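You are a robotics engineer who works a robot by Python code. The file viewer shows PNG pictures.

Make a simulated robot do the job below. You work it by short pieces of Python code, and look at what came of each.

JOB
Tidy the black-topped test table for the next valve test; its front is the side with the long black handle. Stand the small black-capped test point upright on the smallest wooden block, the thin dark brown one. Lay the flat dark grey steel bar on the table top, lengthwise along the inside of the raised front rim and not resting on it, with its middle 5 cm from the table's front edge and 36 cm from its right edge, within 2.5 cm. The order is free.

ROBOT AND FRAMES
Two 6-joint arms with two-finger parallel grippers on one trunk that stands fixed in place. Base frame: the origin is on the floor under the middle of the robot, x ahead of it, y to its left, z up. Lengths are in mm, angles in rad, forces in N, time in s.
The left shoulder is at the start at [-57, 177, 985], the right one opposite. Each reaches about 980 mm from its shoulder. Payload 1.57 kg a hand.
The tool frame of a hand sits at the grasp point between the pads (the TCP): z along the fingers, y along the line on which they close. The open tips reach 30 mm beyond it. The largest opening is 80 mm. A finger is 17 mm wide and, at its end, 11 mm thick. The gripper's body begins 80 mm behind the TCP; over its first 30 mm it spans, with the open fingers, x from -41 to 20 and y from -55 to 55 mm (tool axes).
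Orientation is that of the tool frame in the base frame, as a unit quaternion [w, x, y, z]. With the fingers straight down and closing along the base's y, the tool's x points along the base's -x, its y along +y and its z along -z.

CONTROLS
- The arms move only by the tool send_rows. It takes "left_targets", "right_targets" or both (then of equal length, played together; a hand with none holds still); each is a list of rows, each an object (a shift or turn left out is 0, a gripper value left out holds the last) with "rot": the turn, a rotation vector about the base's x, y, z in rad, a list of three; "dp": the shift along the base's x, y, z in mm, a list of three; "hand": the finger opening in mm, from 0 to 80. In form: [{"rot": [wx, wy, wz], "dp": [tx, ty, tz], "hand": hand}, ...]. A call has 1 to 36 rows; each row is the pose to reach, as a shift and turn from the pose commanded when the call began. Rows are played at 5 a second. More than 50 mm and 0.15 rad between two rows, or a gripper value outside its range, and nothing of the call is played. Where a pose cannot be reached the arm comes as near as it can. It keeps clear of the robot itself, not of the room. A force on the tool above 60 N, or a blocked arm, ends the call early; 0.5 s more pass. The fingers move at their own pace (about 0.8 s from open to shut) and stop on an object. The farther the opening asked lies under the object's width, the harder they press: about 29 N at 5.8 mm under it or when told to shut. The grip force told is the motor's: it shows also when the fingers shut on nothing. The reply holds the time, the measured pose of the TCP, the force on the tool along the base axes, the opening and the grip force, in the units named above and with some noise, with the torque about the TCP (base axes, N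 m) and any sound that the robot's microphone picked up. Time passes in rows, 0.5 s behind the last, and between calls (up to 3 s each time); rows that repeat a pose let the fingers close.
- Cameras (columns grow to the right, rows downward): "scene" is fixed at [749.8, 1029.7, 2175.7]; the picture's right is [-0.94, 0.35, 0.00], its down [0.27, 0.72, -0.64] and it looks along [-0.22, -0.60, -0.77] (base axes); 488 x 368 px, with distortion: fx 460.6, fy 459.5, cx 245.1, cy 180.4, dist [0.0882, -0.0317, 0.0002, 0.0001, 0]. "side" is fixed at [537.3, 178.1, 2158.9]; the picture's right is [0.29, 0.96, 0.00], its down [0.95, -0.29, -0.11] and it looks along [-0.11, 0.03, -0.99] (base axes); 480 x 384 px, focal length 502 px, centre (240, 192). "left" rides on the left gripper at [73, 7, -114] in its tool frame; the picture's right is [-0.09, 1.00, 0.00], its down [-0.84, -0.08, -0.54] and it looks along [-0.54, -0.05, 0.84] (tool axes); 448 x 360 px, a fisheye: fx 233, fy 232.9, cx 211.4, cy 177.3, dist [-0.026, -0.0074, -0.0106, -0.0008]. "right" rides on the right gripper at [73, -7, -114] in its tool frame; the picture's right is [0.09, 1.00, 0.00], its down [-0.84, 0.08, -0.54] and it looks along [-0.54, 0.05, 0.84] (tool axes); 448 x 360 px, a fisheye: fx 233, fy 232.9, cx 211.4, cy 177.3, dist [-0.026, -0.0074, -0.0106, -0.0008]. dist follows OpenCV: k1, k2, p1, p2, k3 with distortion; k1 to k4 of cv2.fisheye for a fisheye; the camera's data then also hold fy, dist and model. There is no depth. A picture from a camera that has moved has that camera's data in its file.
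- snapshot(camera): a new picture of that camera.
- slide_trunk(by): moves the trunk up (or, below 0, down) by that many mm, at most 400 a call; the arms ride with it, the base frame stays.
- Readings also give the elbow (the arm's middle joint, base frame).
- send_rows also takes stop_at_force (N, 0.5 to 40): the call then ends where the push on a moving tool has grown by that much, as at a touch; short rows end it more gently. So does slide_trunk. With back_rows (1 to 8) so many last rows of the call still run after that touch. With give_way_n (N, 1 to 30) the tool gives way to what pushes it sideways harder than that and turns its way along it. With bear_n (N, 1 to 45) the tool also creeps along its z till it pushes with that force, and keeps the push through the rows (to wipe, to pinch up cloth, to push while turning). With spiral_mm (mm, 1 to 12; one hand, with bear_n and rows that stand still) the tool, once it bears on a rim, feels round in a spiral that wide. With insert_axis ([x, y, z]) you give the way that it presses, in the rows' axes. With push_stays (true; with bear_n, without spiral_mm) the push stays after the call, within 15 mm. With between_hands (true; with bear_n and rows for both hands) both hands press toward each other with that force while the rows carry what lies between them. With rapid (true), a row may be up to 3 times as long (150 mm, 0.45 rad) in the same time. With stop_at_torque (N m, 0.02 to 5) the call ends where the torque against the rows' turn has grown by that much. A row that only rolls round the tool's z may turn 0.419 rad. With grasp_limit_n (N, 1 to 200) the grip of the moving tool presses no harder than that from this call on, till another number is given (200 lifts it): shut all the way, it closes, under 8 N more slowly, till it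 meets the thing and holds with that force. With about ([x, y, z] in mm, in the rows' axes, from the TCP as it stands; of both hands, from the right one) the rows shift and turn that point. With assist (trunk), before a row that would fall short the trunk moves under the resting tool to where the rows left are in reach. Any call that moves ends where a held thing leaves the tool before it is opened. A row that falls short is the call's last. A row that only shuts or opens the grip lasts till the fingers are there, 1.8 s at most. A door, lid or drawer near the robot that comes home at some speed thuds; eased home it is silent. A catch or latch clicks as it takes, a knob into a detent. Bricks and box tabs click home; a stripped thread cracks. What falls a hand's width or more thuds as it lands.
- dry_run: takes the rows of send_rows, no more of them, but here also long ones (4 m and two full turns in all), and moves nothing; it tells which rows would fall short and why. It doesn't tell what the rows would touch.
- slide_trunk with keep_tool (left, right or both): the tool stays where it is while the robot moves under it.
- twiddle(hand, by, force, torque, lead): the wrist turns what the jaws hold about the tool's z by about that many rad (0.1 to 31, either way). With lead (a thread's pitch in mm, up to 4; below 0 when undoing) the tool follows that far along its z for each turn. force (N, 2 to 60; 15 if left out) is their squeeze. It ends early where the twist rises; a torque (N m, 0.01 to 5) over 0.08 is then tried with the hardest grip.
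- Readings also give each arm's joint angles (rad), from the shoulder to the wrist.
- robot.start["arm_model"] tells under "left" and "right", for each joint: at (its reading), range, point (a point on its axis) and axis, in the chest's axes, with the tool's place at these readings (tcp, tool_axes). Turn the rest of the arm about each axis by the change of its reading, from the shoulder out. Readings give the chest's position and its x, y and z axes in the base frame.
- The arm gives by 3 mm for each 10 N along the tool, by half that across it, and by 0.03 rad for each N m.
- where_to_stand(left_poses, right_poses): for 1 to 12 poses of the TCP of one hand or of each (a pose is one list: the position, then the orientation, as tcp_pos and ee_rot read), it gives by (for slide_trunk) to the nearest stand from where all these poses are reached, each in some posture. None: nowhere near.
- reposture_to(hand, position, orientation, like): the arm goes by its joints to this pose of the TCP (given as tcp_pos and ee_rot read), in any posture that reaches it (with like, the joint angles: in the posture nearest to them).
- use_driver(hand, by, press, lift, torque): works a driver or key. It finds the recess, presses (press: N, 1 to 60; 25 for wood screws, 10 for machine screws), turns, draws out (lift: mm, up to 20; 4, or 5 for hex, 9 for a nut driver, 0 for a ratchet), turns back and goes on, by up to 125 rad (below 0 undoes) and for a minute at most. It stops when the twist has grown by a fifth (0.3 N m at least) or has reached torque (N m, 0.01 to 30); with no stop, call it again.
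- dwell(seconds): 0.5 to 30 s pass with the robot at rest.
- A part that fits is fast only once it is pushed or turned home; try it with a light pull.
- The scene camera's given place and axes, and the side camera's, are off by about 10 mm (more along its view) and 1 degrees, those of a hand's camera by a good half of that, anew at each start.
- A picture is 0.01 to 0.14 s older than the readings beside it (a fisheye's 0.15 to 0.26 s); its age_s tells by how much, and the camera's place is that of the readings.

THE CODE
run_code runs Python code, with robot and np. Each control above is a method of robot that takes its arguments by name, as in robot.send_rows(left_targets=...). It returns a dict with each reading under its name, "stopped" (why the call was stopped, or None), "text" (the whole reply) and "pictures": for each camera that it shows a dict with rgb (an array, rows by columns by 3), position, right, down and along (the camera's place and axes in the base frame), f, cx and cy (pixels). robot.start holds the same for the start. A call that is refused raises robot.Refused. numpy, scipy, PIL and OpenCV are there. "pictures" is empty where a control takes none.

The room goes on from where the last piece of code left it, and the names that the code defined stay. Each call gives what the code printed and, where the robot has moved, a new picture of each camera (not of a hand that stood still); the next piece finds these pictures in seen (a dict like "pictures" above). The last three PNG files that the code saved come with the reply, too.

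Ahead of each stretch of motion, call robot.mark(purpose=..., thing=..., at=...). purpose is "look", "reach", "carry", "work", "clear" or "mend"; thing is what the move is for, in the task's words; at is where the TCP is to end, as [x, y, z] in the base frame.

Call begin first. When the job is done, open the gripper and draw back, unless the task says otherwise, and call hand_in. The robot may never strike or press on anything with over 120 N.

Request:
begin()

```text
The code runs in /workdir/runs/start0.
time: 0.0
left_tcp_pos: [480.9, 177.1, 1180.9]
left_ee_rot: [-0.001, 0.0, 1.0, 0.0]
left_contact_force: [-1.0, -0.5, -0.2]
left_ft_torque: [-0.01, -0.04, 0.01]
left_grip_width: 80.2
left_gripper_force: 0.2
left_joint angles: [0.0, 0.291, 0.0, 1.033, 0.0, 1.422, 0.0]
left_elbow: [89.6, 177.5, 1298.6]
right_tcp_pos: [483.6, -176.4, 1179.9]
right_ee_rot: [-0.001, 0.001, 1.0, 0.0]
right_contact_force: [0.5, 0.1, -0.7]
right_ft_torque: [0.01, 0.0, -0.01]
right_grip_width: 79.6
right_gripper_force: 0.1
right_joint angles: [0.0, 0.298, 0.0, 1.03, 0.0, 1.422, 0.0]
right_elbow: [89.6, -175.8, 1293.1]
trunk travel left (down, up): [-268.0, 60.0]
chest position: [-87.0, 0.5, 988.9]
chest axes: [[0.989, 0.0, -0.1478], [0.0, 1.0, 0.0], [0.1478, 0.0, 0.989]]
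at 0 s; pictures: scene, right, left, side
```

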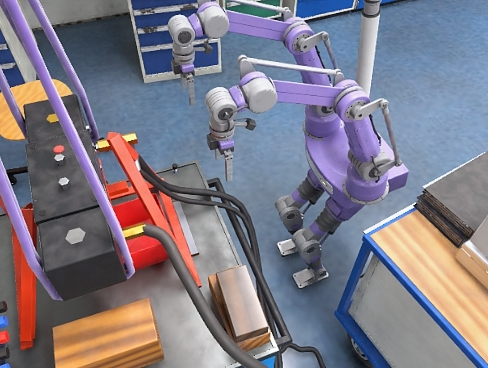

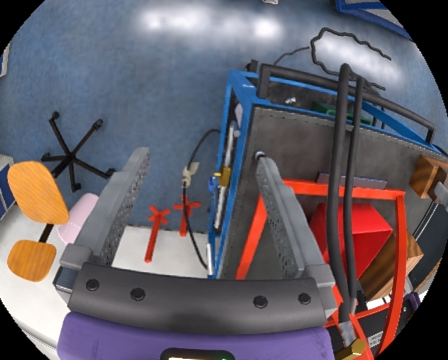

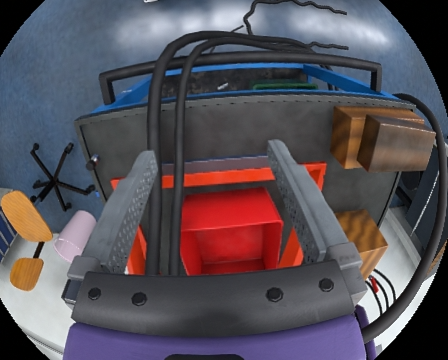

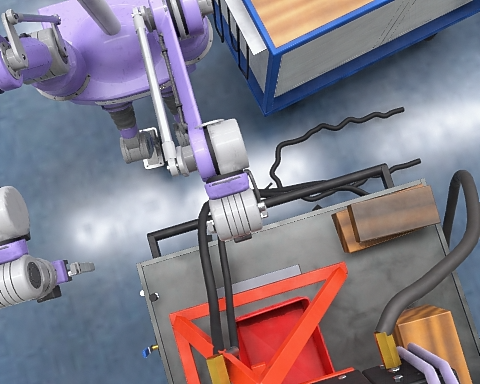

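```python
import numpy as np, cv2
from PIL import Image
S=robot.start
print(S.keys())
for k,p in S['pictures'].items():
    print(k,{a:(b if a!='rgb' else b.shape) for a,b in p.items()})
print(S['arm_model'])
def up(p,name,box=None,s=3):
    im=Image.fromarray(np.asarray(p['rgb']).astype(np.uint8))
    if box: im=im.crop(box)
    im=im.resize((im.width*s,im.height*s),Image.BICUBIC); im.save(name)
P0=S['pictures']
up(P0['scene'],'a.png');up(P0['side'],'b.png');up(P0['left'],'c.png')
```

```text
dict_keys(['stopped', 'text', 'time', 'left_tcp_pos', 'left_ee_rot', 'left_contact_force', 'left_ft_torque', 'left_grip_width', 'left_gripper_force', 'left_joint angles', 'left_elbow', 'right_tcp_pos', 'right_ee_rot', 'right_contact_force', 'right_ft_torque', 'right_grip_width', 'right_gripper_force', 'right_joint angles', 'right_elbow', 'trunk travel left (down, up)', 'chest position', 'chest axes', 'pictures', 'arm_model'])
scene {'position': array([ 749.8, 1029.7, 2175.7]), 'right': array([-0.9364,  0.3509,  0.    ]), 'down': array([ 0.2705,  0.7219, -0.637 ]), 'along': array([-0.2235, -0.5965, -0.7709]), 'f': 460.6, 'cx': 245.1, 'cy': 180.4, 'fy': 459.5, 'dist': array([ 0.0882, -0.0317,  0.0002,  0.0001,  0.    ]), 'model': 'radial', 'age_s': 0.036, 'rgb': (368, 488, 3)}
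right {'position': array([ 410.4, -181.9, 1295.3]), 'right': array([-9.270e-02,  9.957e-01,  2.000e-04]), 'down': array([0.838 , 0.0779, 0.5401]), 'along': array([ 0.5378,  0.0503, -0.8416]), 'f': 233.0, 'cx': 211.4, 'cy': 177.3, 'fy': 232.9, 'dist': array([-0.026 , -0.0074, -0.0106, -0.0008]), 'model': 'fisheye', 'age_s': 0.201, 'rgb': (360, 448, 3)}
left {'position': array([ 408.4,  184.2, 1296.1]), 'right': array([9.220e-02, 9.958e-01, 5.000e-04]), 'down': array([ 0.8375, -0.0778,  0.5409]), 'along': array([ 0.5386, -0.0494, -0.8411]), 'f': 233.0, 'cx': 211.4, 'cy': 177.3, 'fy': 232.9, 'dist': array([-0.026 , -0.0074, -0.0106, -0.0008]), 'model': 'fisheye', 'age_s': 0.23, 'rgb': (360, 448, 3)}
side {'position': array([ 537.3,  178.1, 2158.9]), 'right': array([0.2899, 0.957 , 0.    ]), 'down': array([ 0.9509, -0.2881, -0.113 ]), 'along': array([-0.1082,  0.0328, -0.9936]), 'f': 501.9, 'cx': 240.0, 'cy': 192.0, 'age_s': 0.04, 'rgb': (384, 480, 3)}
{'left': {'at': [0.0, 0.29147, 0.0, 1.03271, 0.0, 1.42244, 0.0], 'range': [[-2.25147, 2.25147], [-0.90757, 1.46608], [0.0, 0.0], [0.48869, 2.9147], [-2.86234, 2.86234], [-2.00713, 2.00713], [-3.00197, 3.00197]], 'point': [[30.0, 176.6, -161.9], [30.0, 176.6, 0.0], [59.6, 176.6, 98.6], [128.6, 176.6, 328.7], [400.7, 176.6, 491.1], [500.7, 176.6, 491.1], [510.3, 176.6, 426.8]], 'axis': [[0.0, 0.0, 1.0], [0.0, 0.0, 0.0], [0.0, 0.0, 0.0], [0.0, 0.0, 0.0], [-1.0, 0.0, 0.0], [0.0, 1.0, 0.0001], [-0.1479, -0.0001, 0.989]], 'slides': [False, False, False, False, False, False, False], 'tcp': [533.2, 176.6, 273.5], 'tool_axes': [[-0.989, 0.0, -0.1479], [0.0, 1.0, 0.0001], [0.1479, 0.0001, -0.989]]}, 'right': {'at': [0.0, 0.29845, 0.0, 1.02922, 0.0, 1.42209, 0.0], 'range': [[-2.25147, 2.25147], [-0.90757, 1.46608], [0.0, 0.0], [0.48869,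 2.9147], [-2.86234, 2.86234], [-2.00713, 2.00713], [-3.00197, 3.00197]], 'point': [[30.0, -176.6, -161.9], [30.0, -176.6, 0.0], [60.3, -176.6, 98.4], [130.9, -176.6, 328.0], [402.4, -176.6, 491.3], [502.4, -176.6, 491.3], [512.0, -176.6, 427.0]], 'axis': [[0.0, 0.0, -1.0], [0.0, 0.0, 0.0], [0.0, 0.0, 0.0], [0.0, 0.0, 0.0], [1.0, 0.0, 0.0], [0.0, 1.0, -0.0001], [0.1482, -0.0001, -0.989]], 'slides': [False, False, False, False, False, False, False], 'tcp': [535.0, -176.6, 273.8], 'tool_axes': [[-0.989, 0.0, -0.1482], [0.0, 1.0, -0.0001], [0.1482, -0.0001, -0.989]]}}
at 0 s; pictures: a.png, b.png, c.png
```

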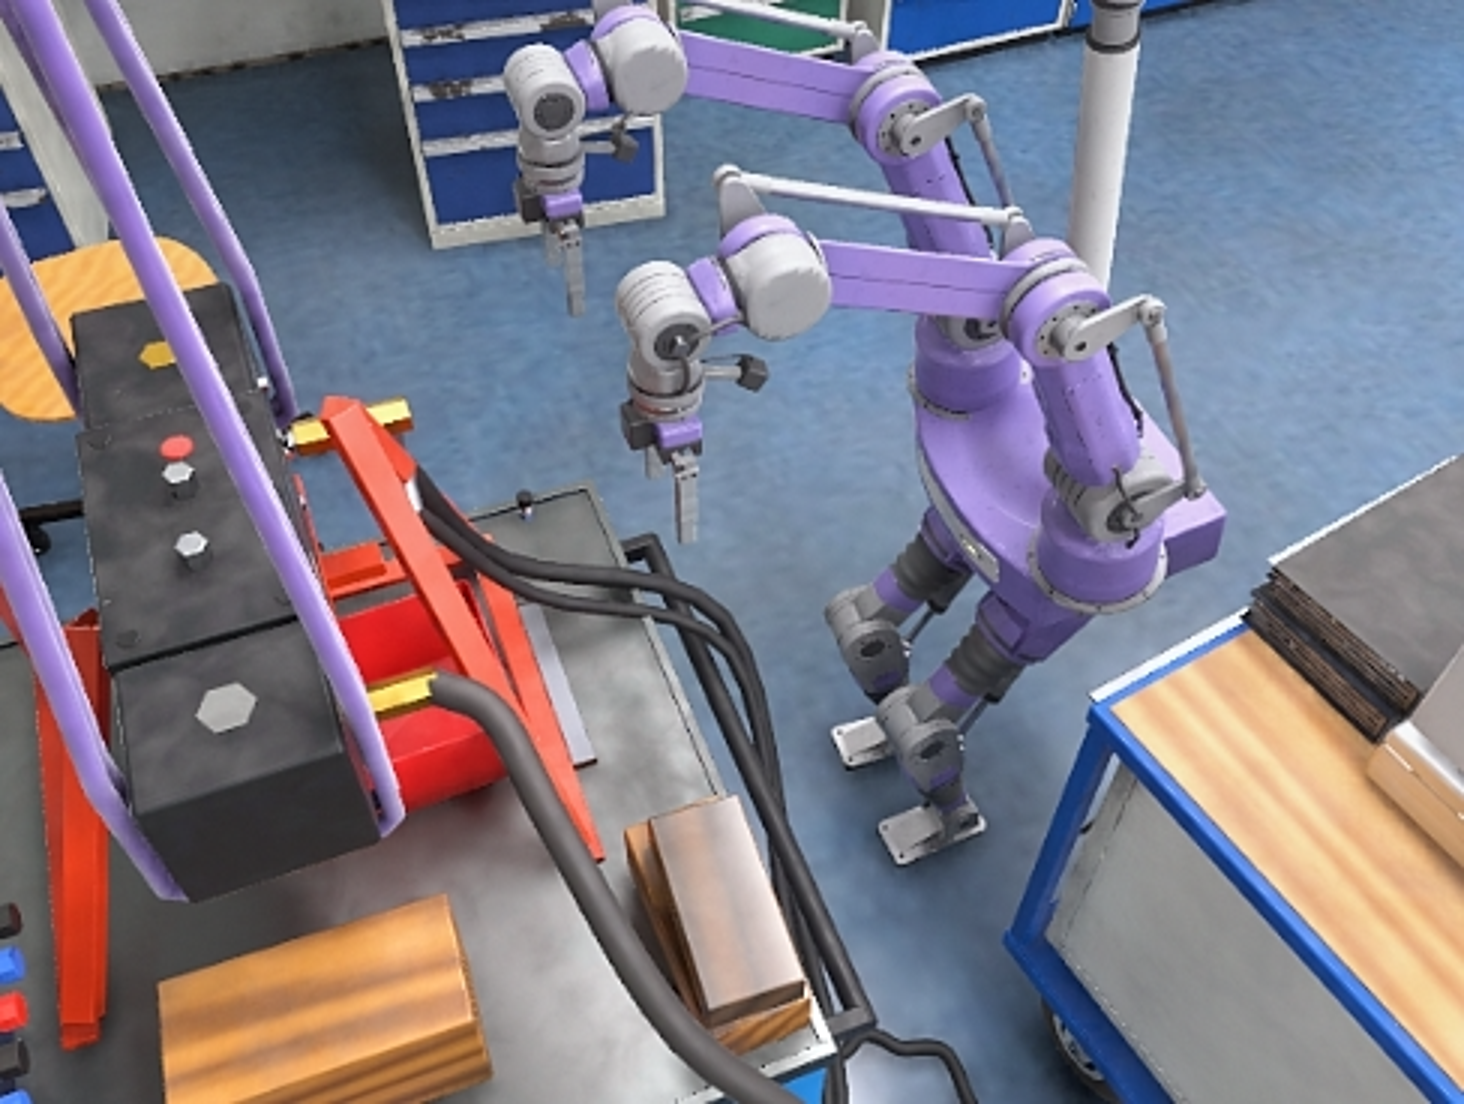

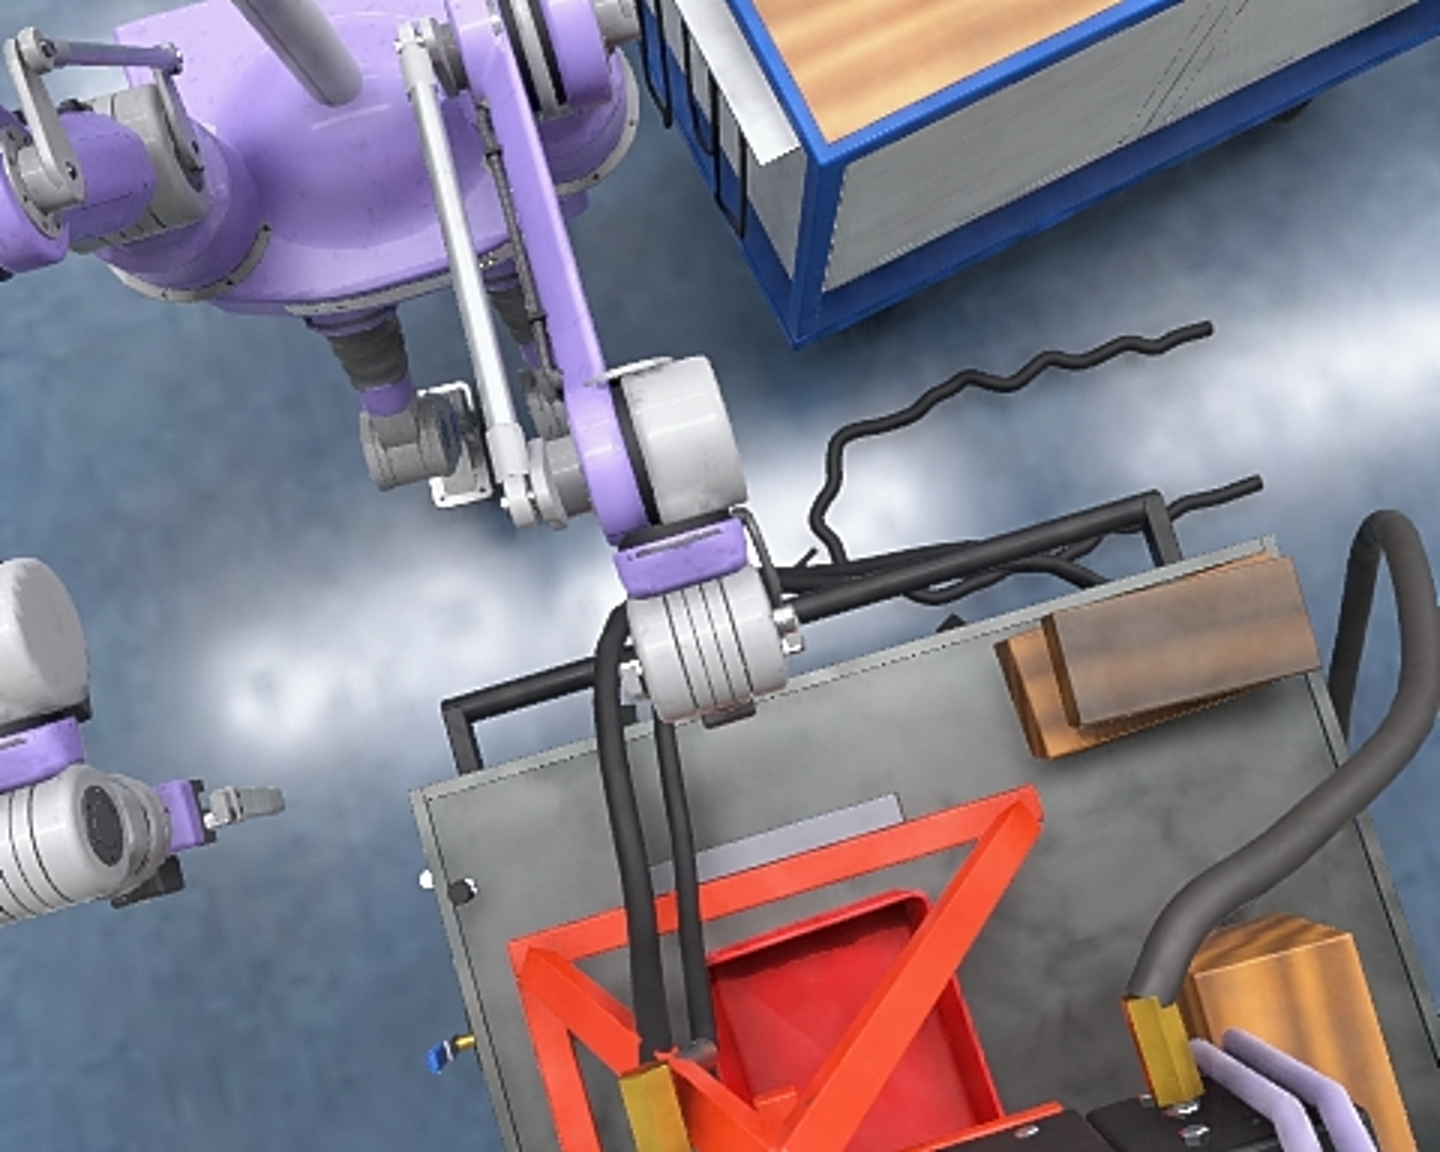

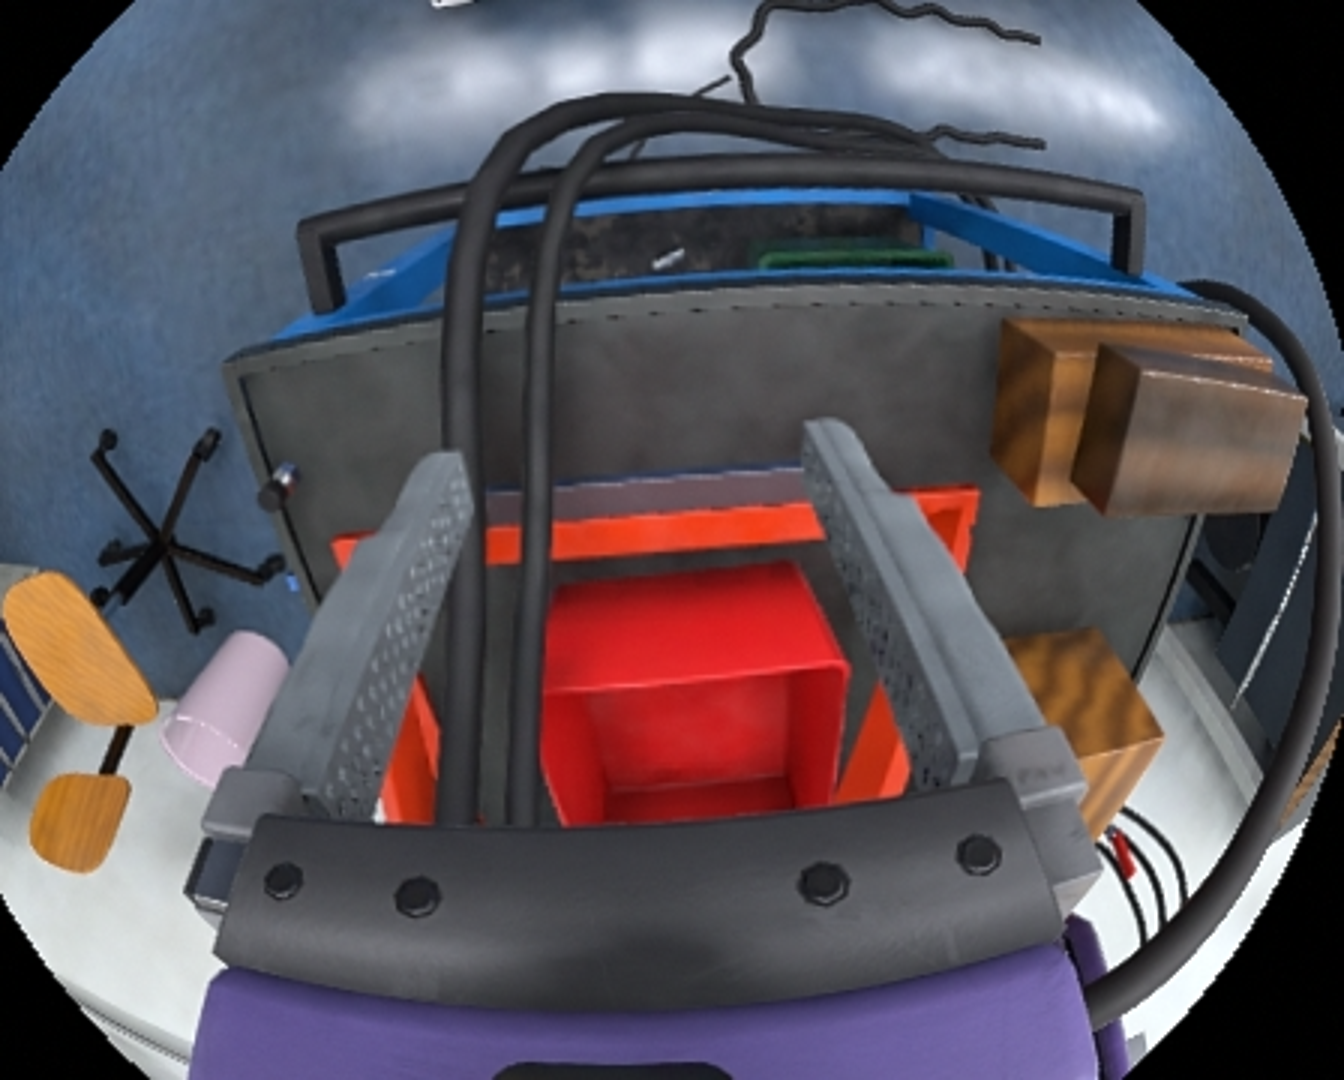

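```python
def avg(cam,n=6):
    ps=[robot.snapshot(camera=cam)['pictures'][cam] for i in range(n)]
    p=dict(ps[-1]); p['rgb']=np.mean([q['rgb'].astype(float) for q in ps],0)
    for k in ['position','right','down','along']: p[k]=np.mean([q[k] for q in ps],0)
    return p
A={c:avg(c) for c in ['scene','side','left','right']}
def upg(p,name,box,s=8,gam=1.0,grid=10):
    from PIL import ImageDraw
    a=np.asarray(p['rgb']).astype(float); a=255*(a/255)**gam
    im=Image.fromarray(a.clip(0,255).astype(np.uint8)).crop(box)
    im=im.resize((im.width*s,im.height*s),Image.BICUBIC)
    d=ImageDraw.Draw(im)
    for u in range((box[0]//grid+1)*grid,box[2],grid):
        x=(u-box[0]+.5)*s; d.line([x,0,x,8],fill=(255,255,0)); d.text((x+2,8),str(u),fill=(255,255,0))
        for v in range((box[1]//grid+1)*grid,box[3],grid):
            y=(v-box[1]+.5)*s; d.point([(x,y),(x+1,y),(x,y+1),(x+1,y+1)],fill=(0,255,0))
    for v in range((box[1]//grid+1)*grid,box[3],grid):
        y=(v-box[1]+.5)*s; d.line([0,y,8,y],fill=(255,255,0)); d.text((10,y-4),str(v),fill=(255,255,0))
    im.save(name)
upg(A['right'],'a.png',(200,40,448,300),5,0.8)
upg(A['side'],'b.png',(130,220,330,370),7,0.8)
upg(A['scene'],'c.png',(130,140,300,310),7,0.8)
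```

```text
at 0 s; pictures: a.png, b.png, c.png
```

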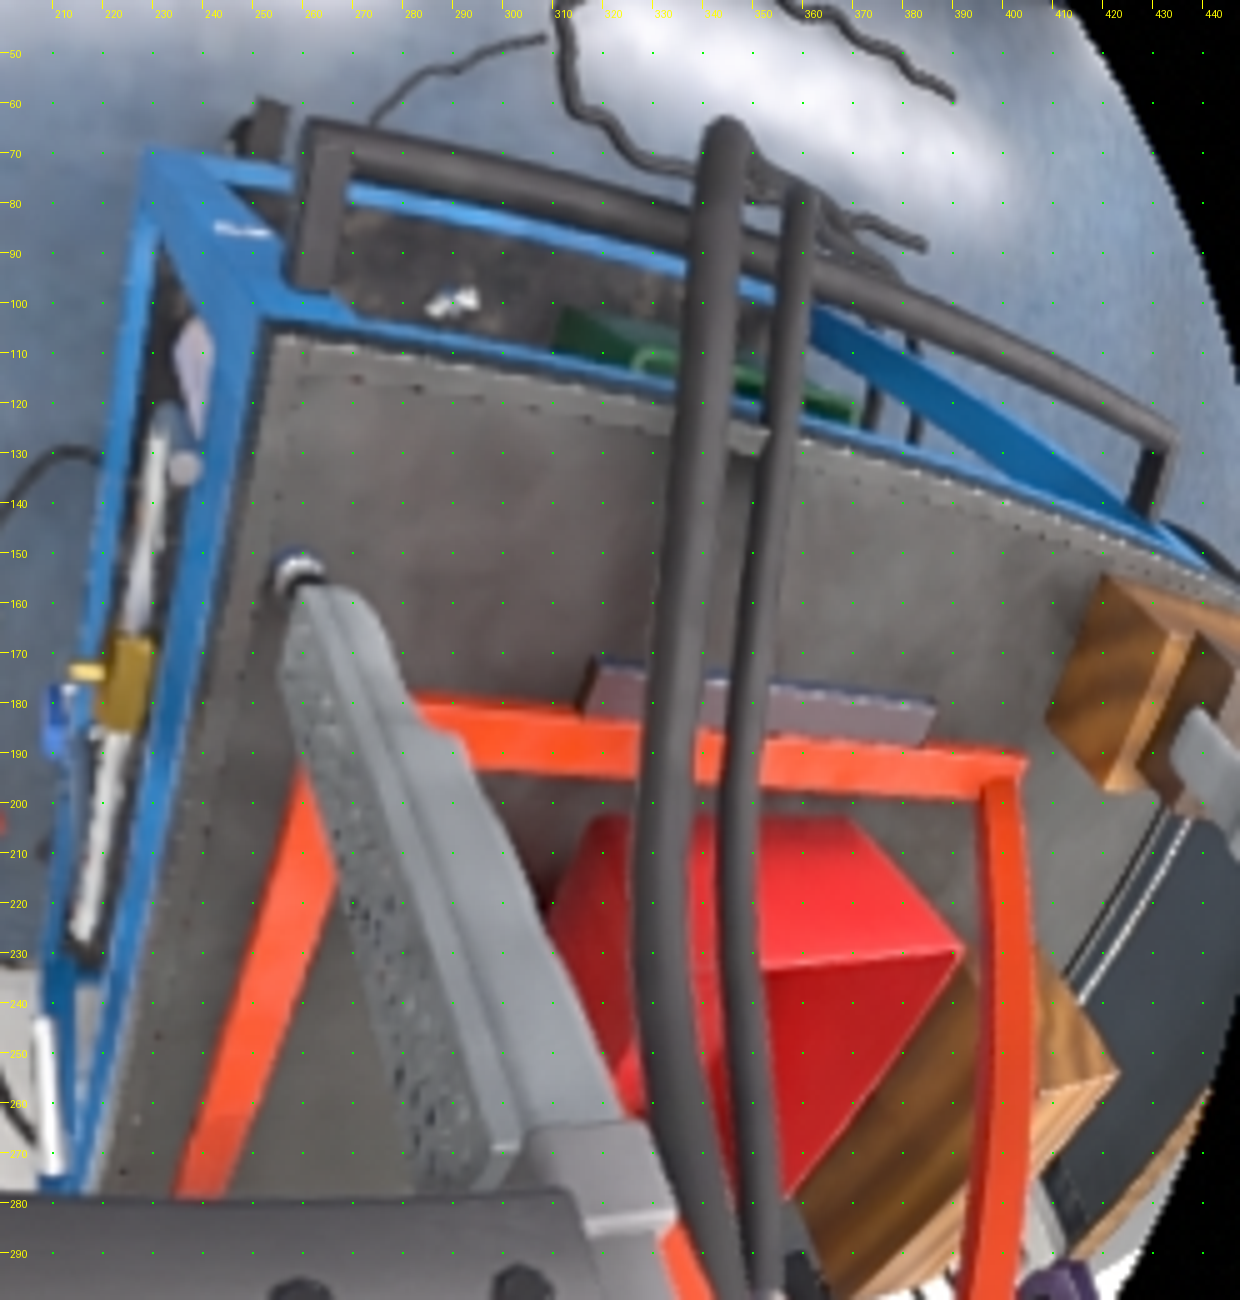

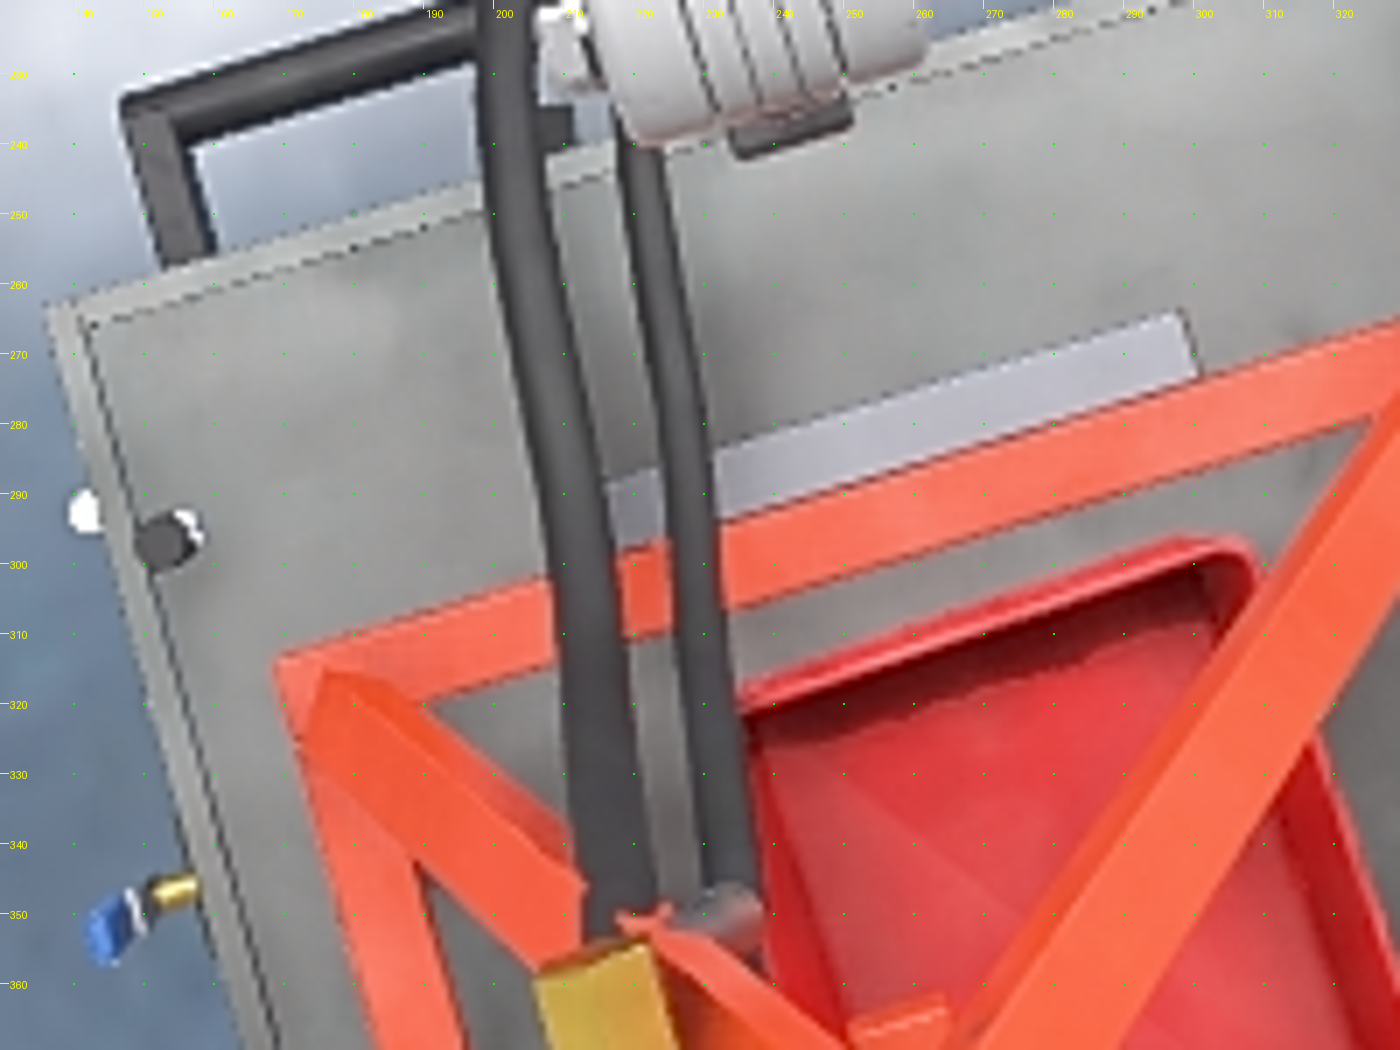

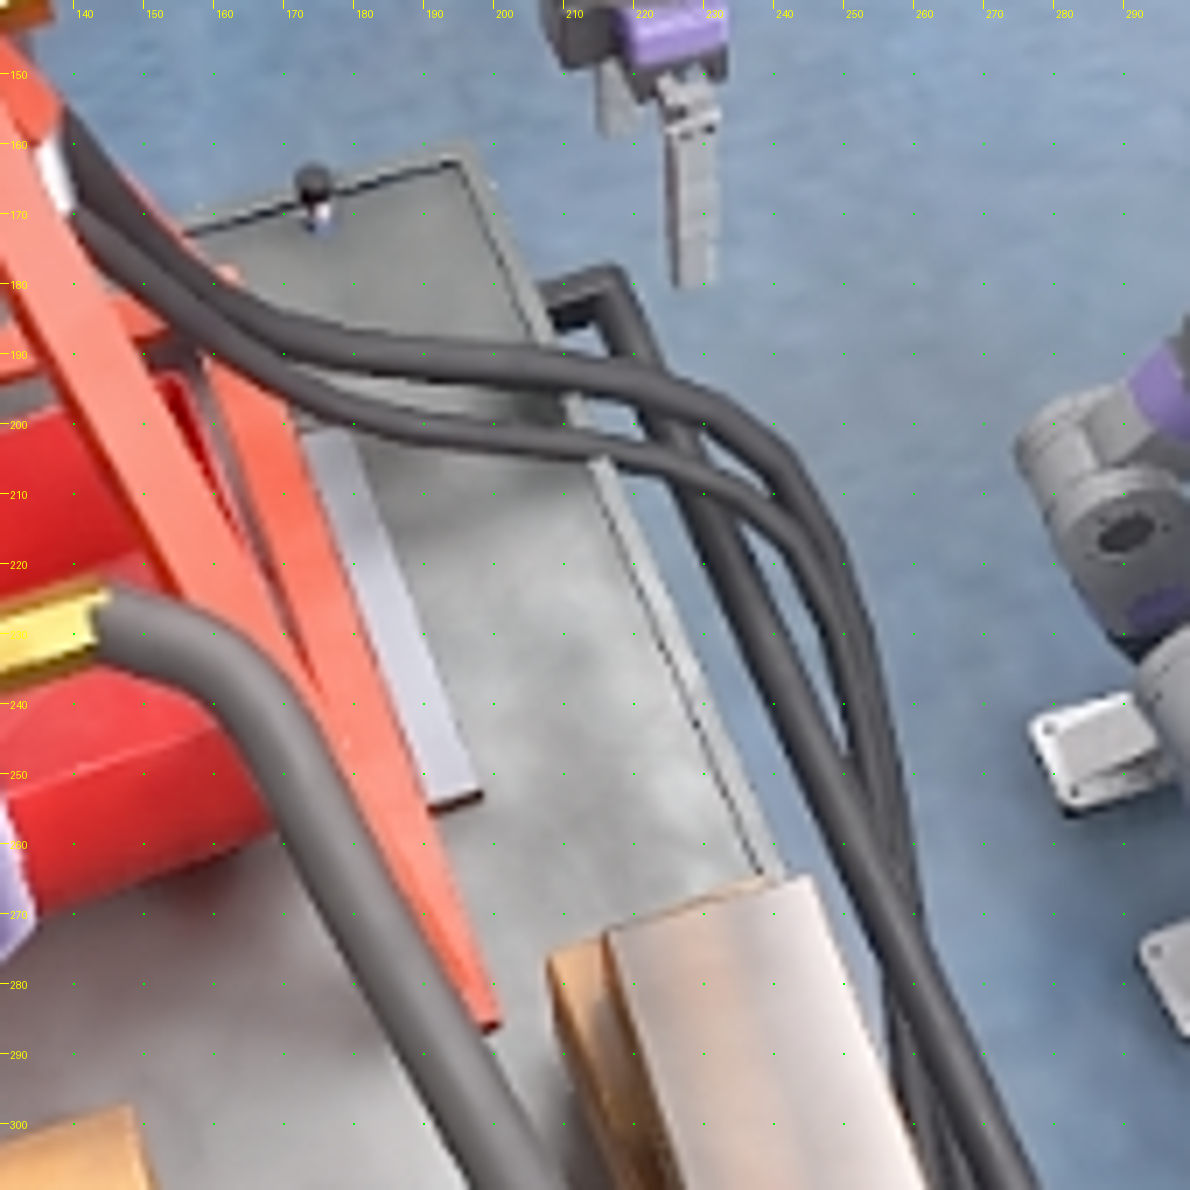

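```python
def ray(p,uv):
    u,v=uv; f=p['f']; fy=p.get('fy',f)
    K=np.array([[f,0,p['cx']],[0,fy,p['cy']],[0,0,1.]])
    pt=np.array([[[u,v]]],float)
    if p.get('model')=='fisheye': x,y=cv2.fisheye.undistortPoints(pt,K,np.array(p['dist'],float).reshape(4,1))[0,0]
    elif 'dist' in p: x,y=cv2.undistortPoints(pt,K,np.array(p['dist'],float))[0,0]
    else: x,y=(u-p['cx'])/f,(v-p['cy'])/fy
    d=x*np.array(p['right'])+y*np.array(p['down'])+np.array(p['along'])
    return np.array(p['position'],float),d/np.linalg.norm(d)
def proj(p,X):
    X=np.atleast_2d(np.array(X,float))-p['position']
    c=np.stack([X@p['right'],X@p['down'],X@p['along']],1)
    f=p['f']; fy=p.get('fy',f)
    if p.get('model')=='fisheye':
        r=np.hypot(c[:,0],c[:,1]); th=np.arctan2(r,c[:,2]); k=p['dist']
        td=th*(1+k[0]*th**2+k[1]*th**4+k[2]*th**6+k[3]*th**8)
        x=c[:,0]/r*td; y=c[:,1]/r*td
    else:
        x=c[:,0]/c[:,2]; y=c[:,1]/c[:,2]
        if 'dist' in p:
            k1,k2,p1,p2,k3=p['dist']; r2=x*x+y*y; s=1+k1*r2+k2*r2**2+k3*r2**3
            x,y=x*s+2*p1*x*y+p2*(r2+2*x*x), y*s+p1*(r2+2*y*y)+2*p2*x*y
    return np.stack([f*x+p['cx'],fy*y+p['cy']],1)
def tri(obs):
    M=np.zeros((3,3));b=np.zeros(3)
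    for p,uv in obs:
        o,d=ray(p,uv); Q=np.eye(3)-np.outer(d,d); M+=Q;b+=Q@o
    X=np.linalg.solve(M,b)
    return X.round(1),[ (proj(p,X)[0]-uv).round(1).tolist() for p,uv in obs]
def onz(p,uv,z):
    o,d=ray(p,uv); return (o+d*(z-o[2])/d[2]).round(1)
upg(A['left'],'a.png',(60,50,260,220),7,0.7)
upg(A['left'],'b.png',(248,50,448,220),7,0.7)
upg(A['side'],'c.png',(290,150,480,300),7,0.8)
```

```text
at 0 s; pictures: a.png, b.png, c.png
```

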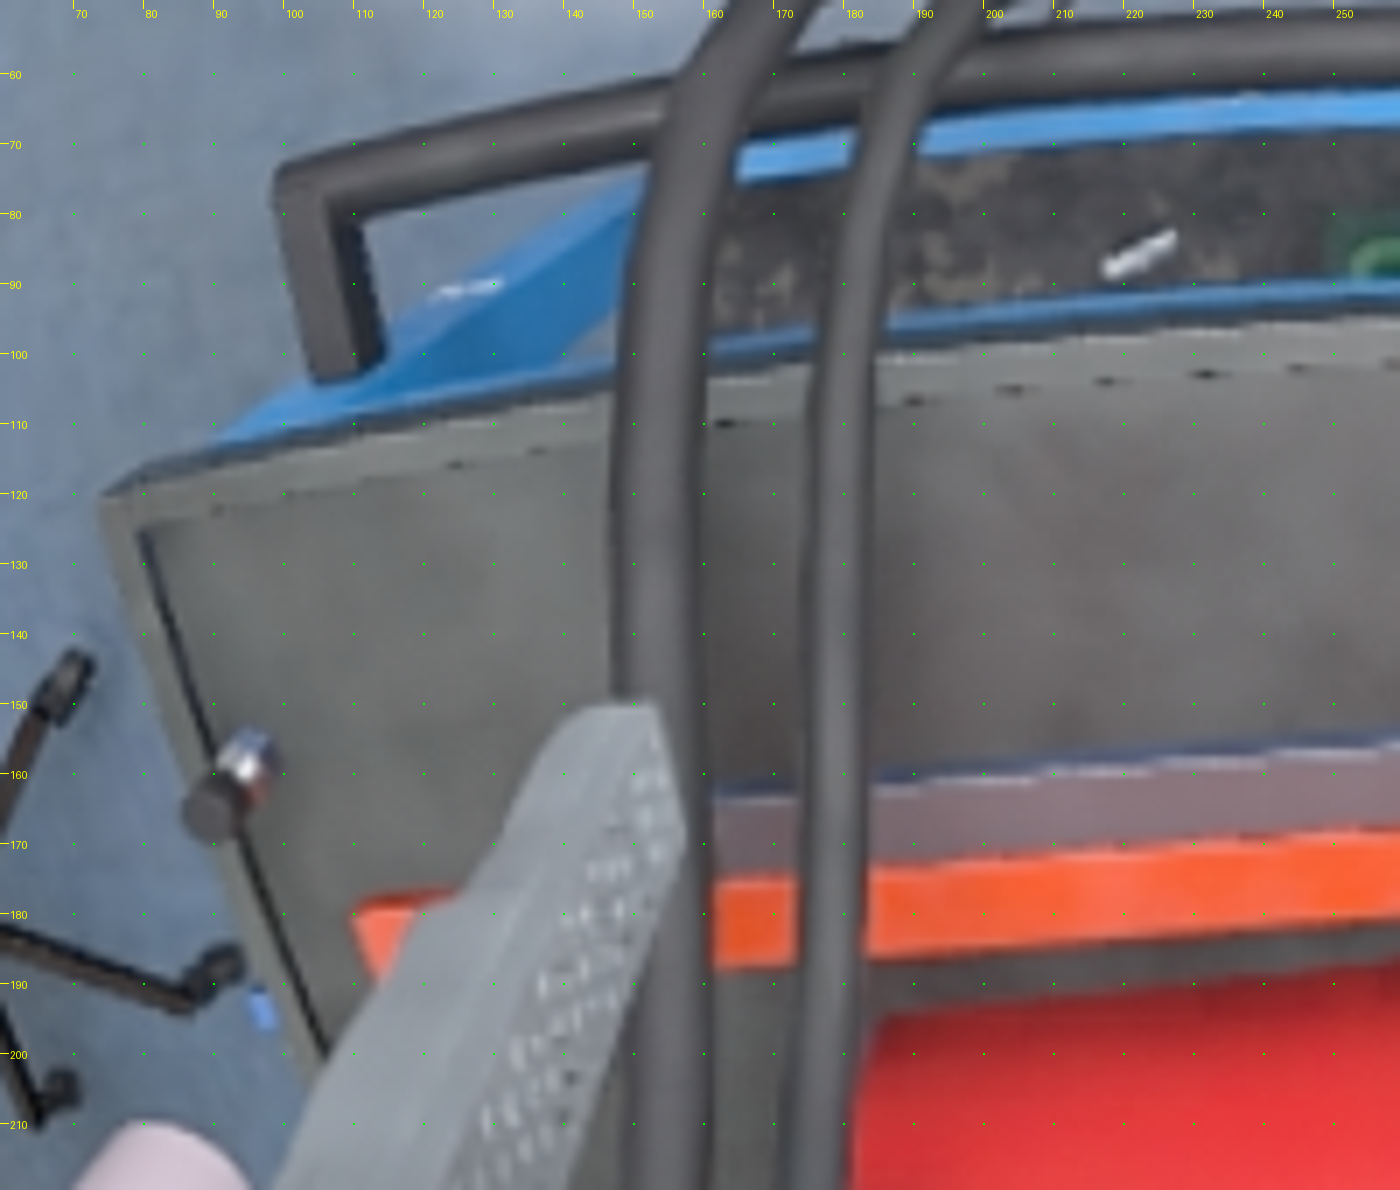

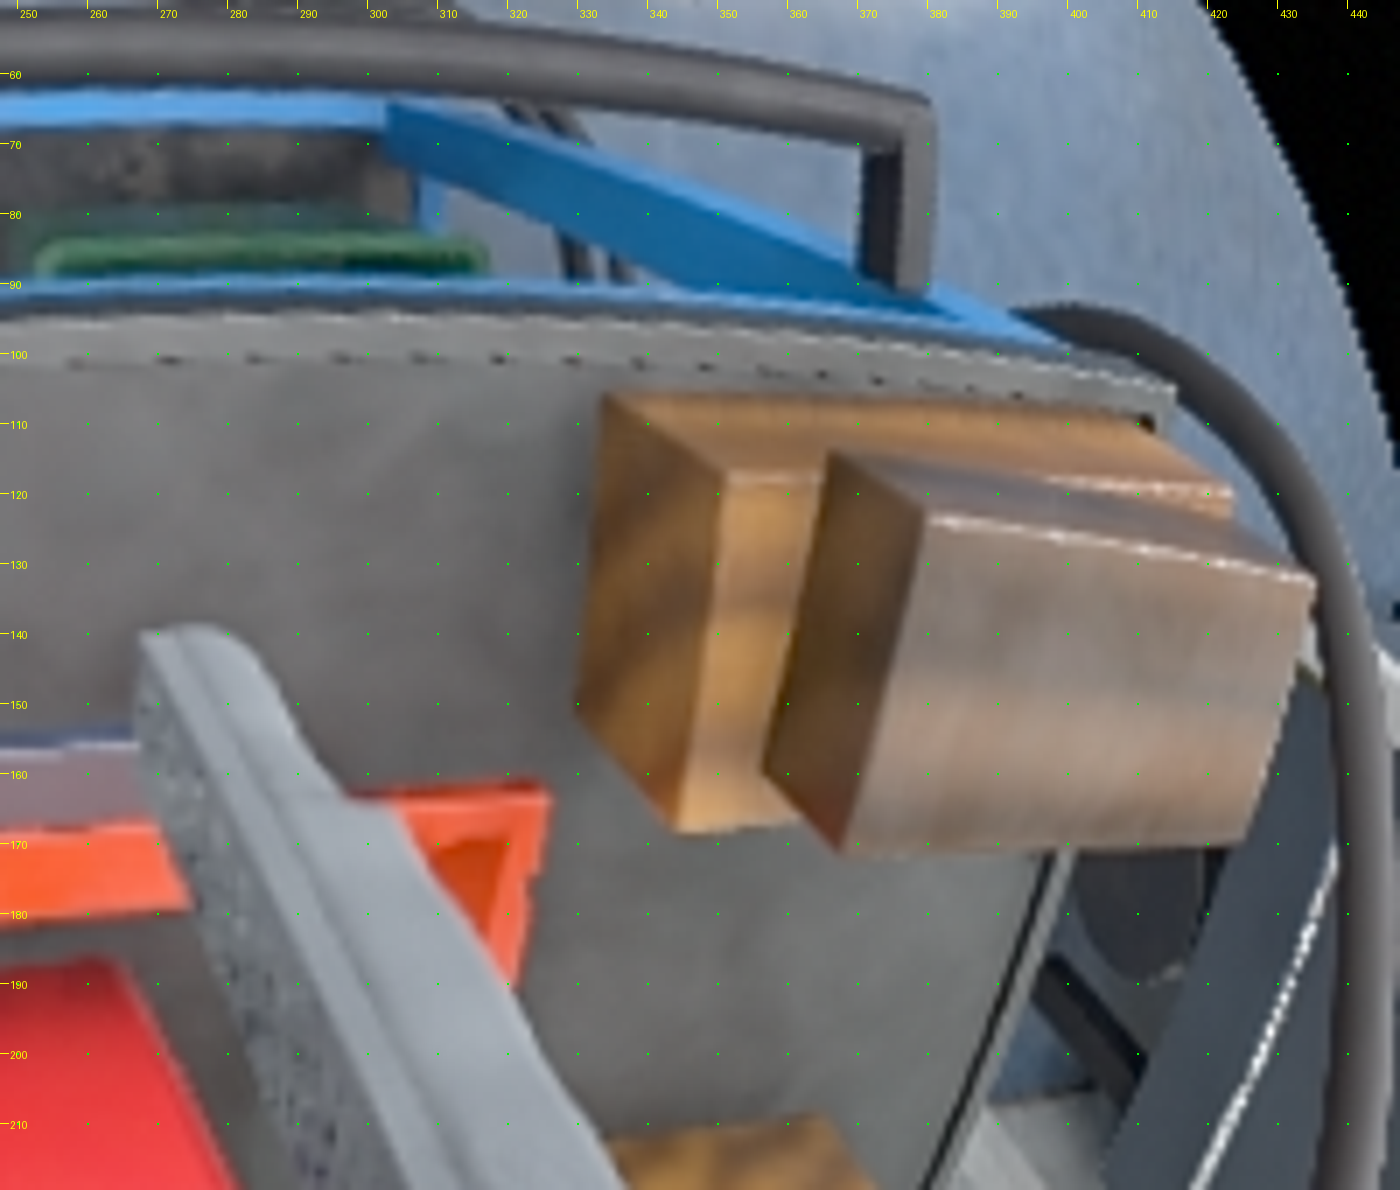

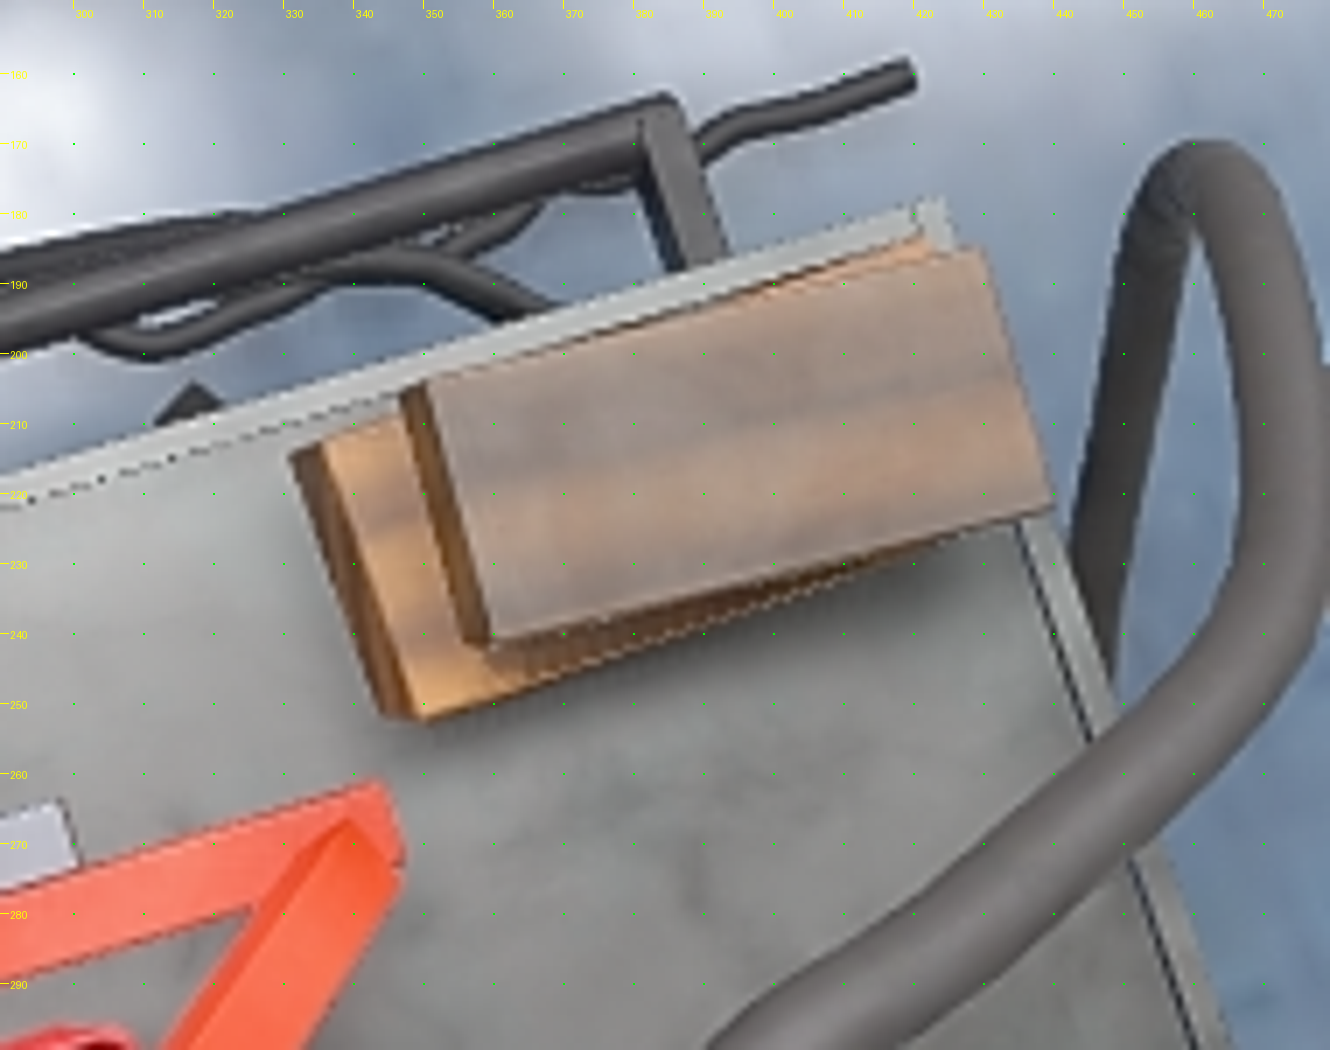

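```python
upg(A['scene'],'a.png',(180,240,310,368),9,0.9)
upg(A['scene'],'b.png',(155,150,215,195),20,0.8,5)
upg(A['left'],'c.png',(70,135,120,185),20,0.7,5)
```

```text
at 0 s; pictures: a.png, b.png, c.png
```

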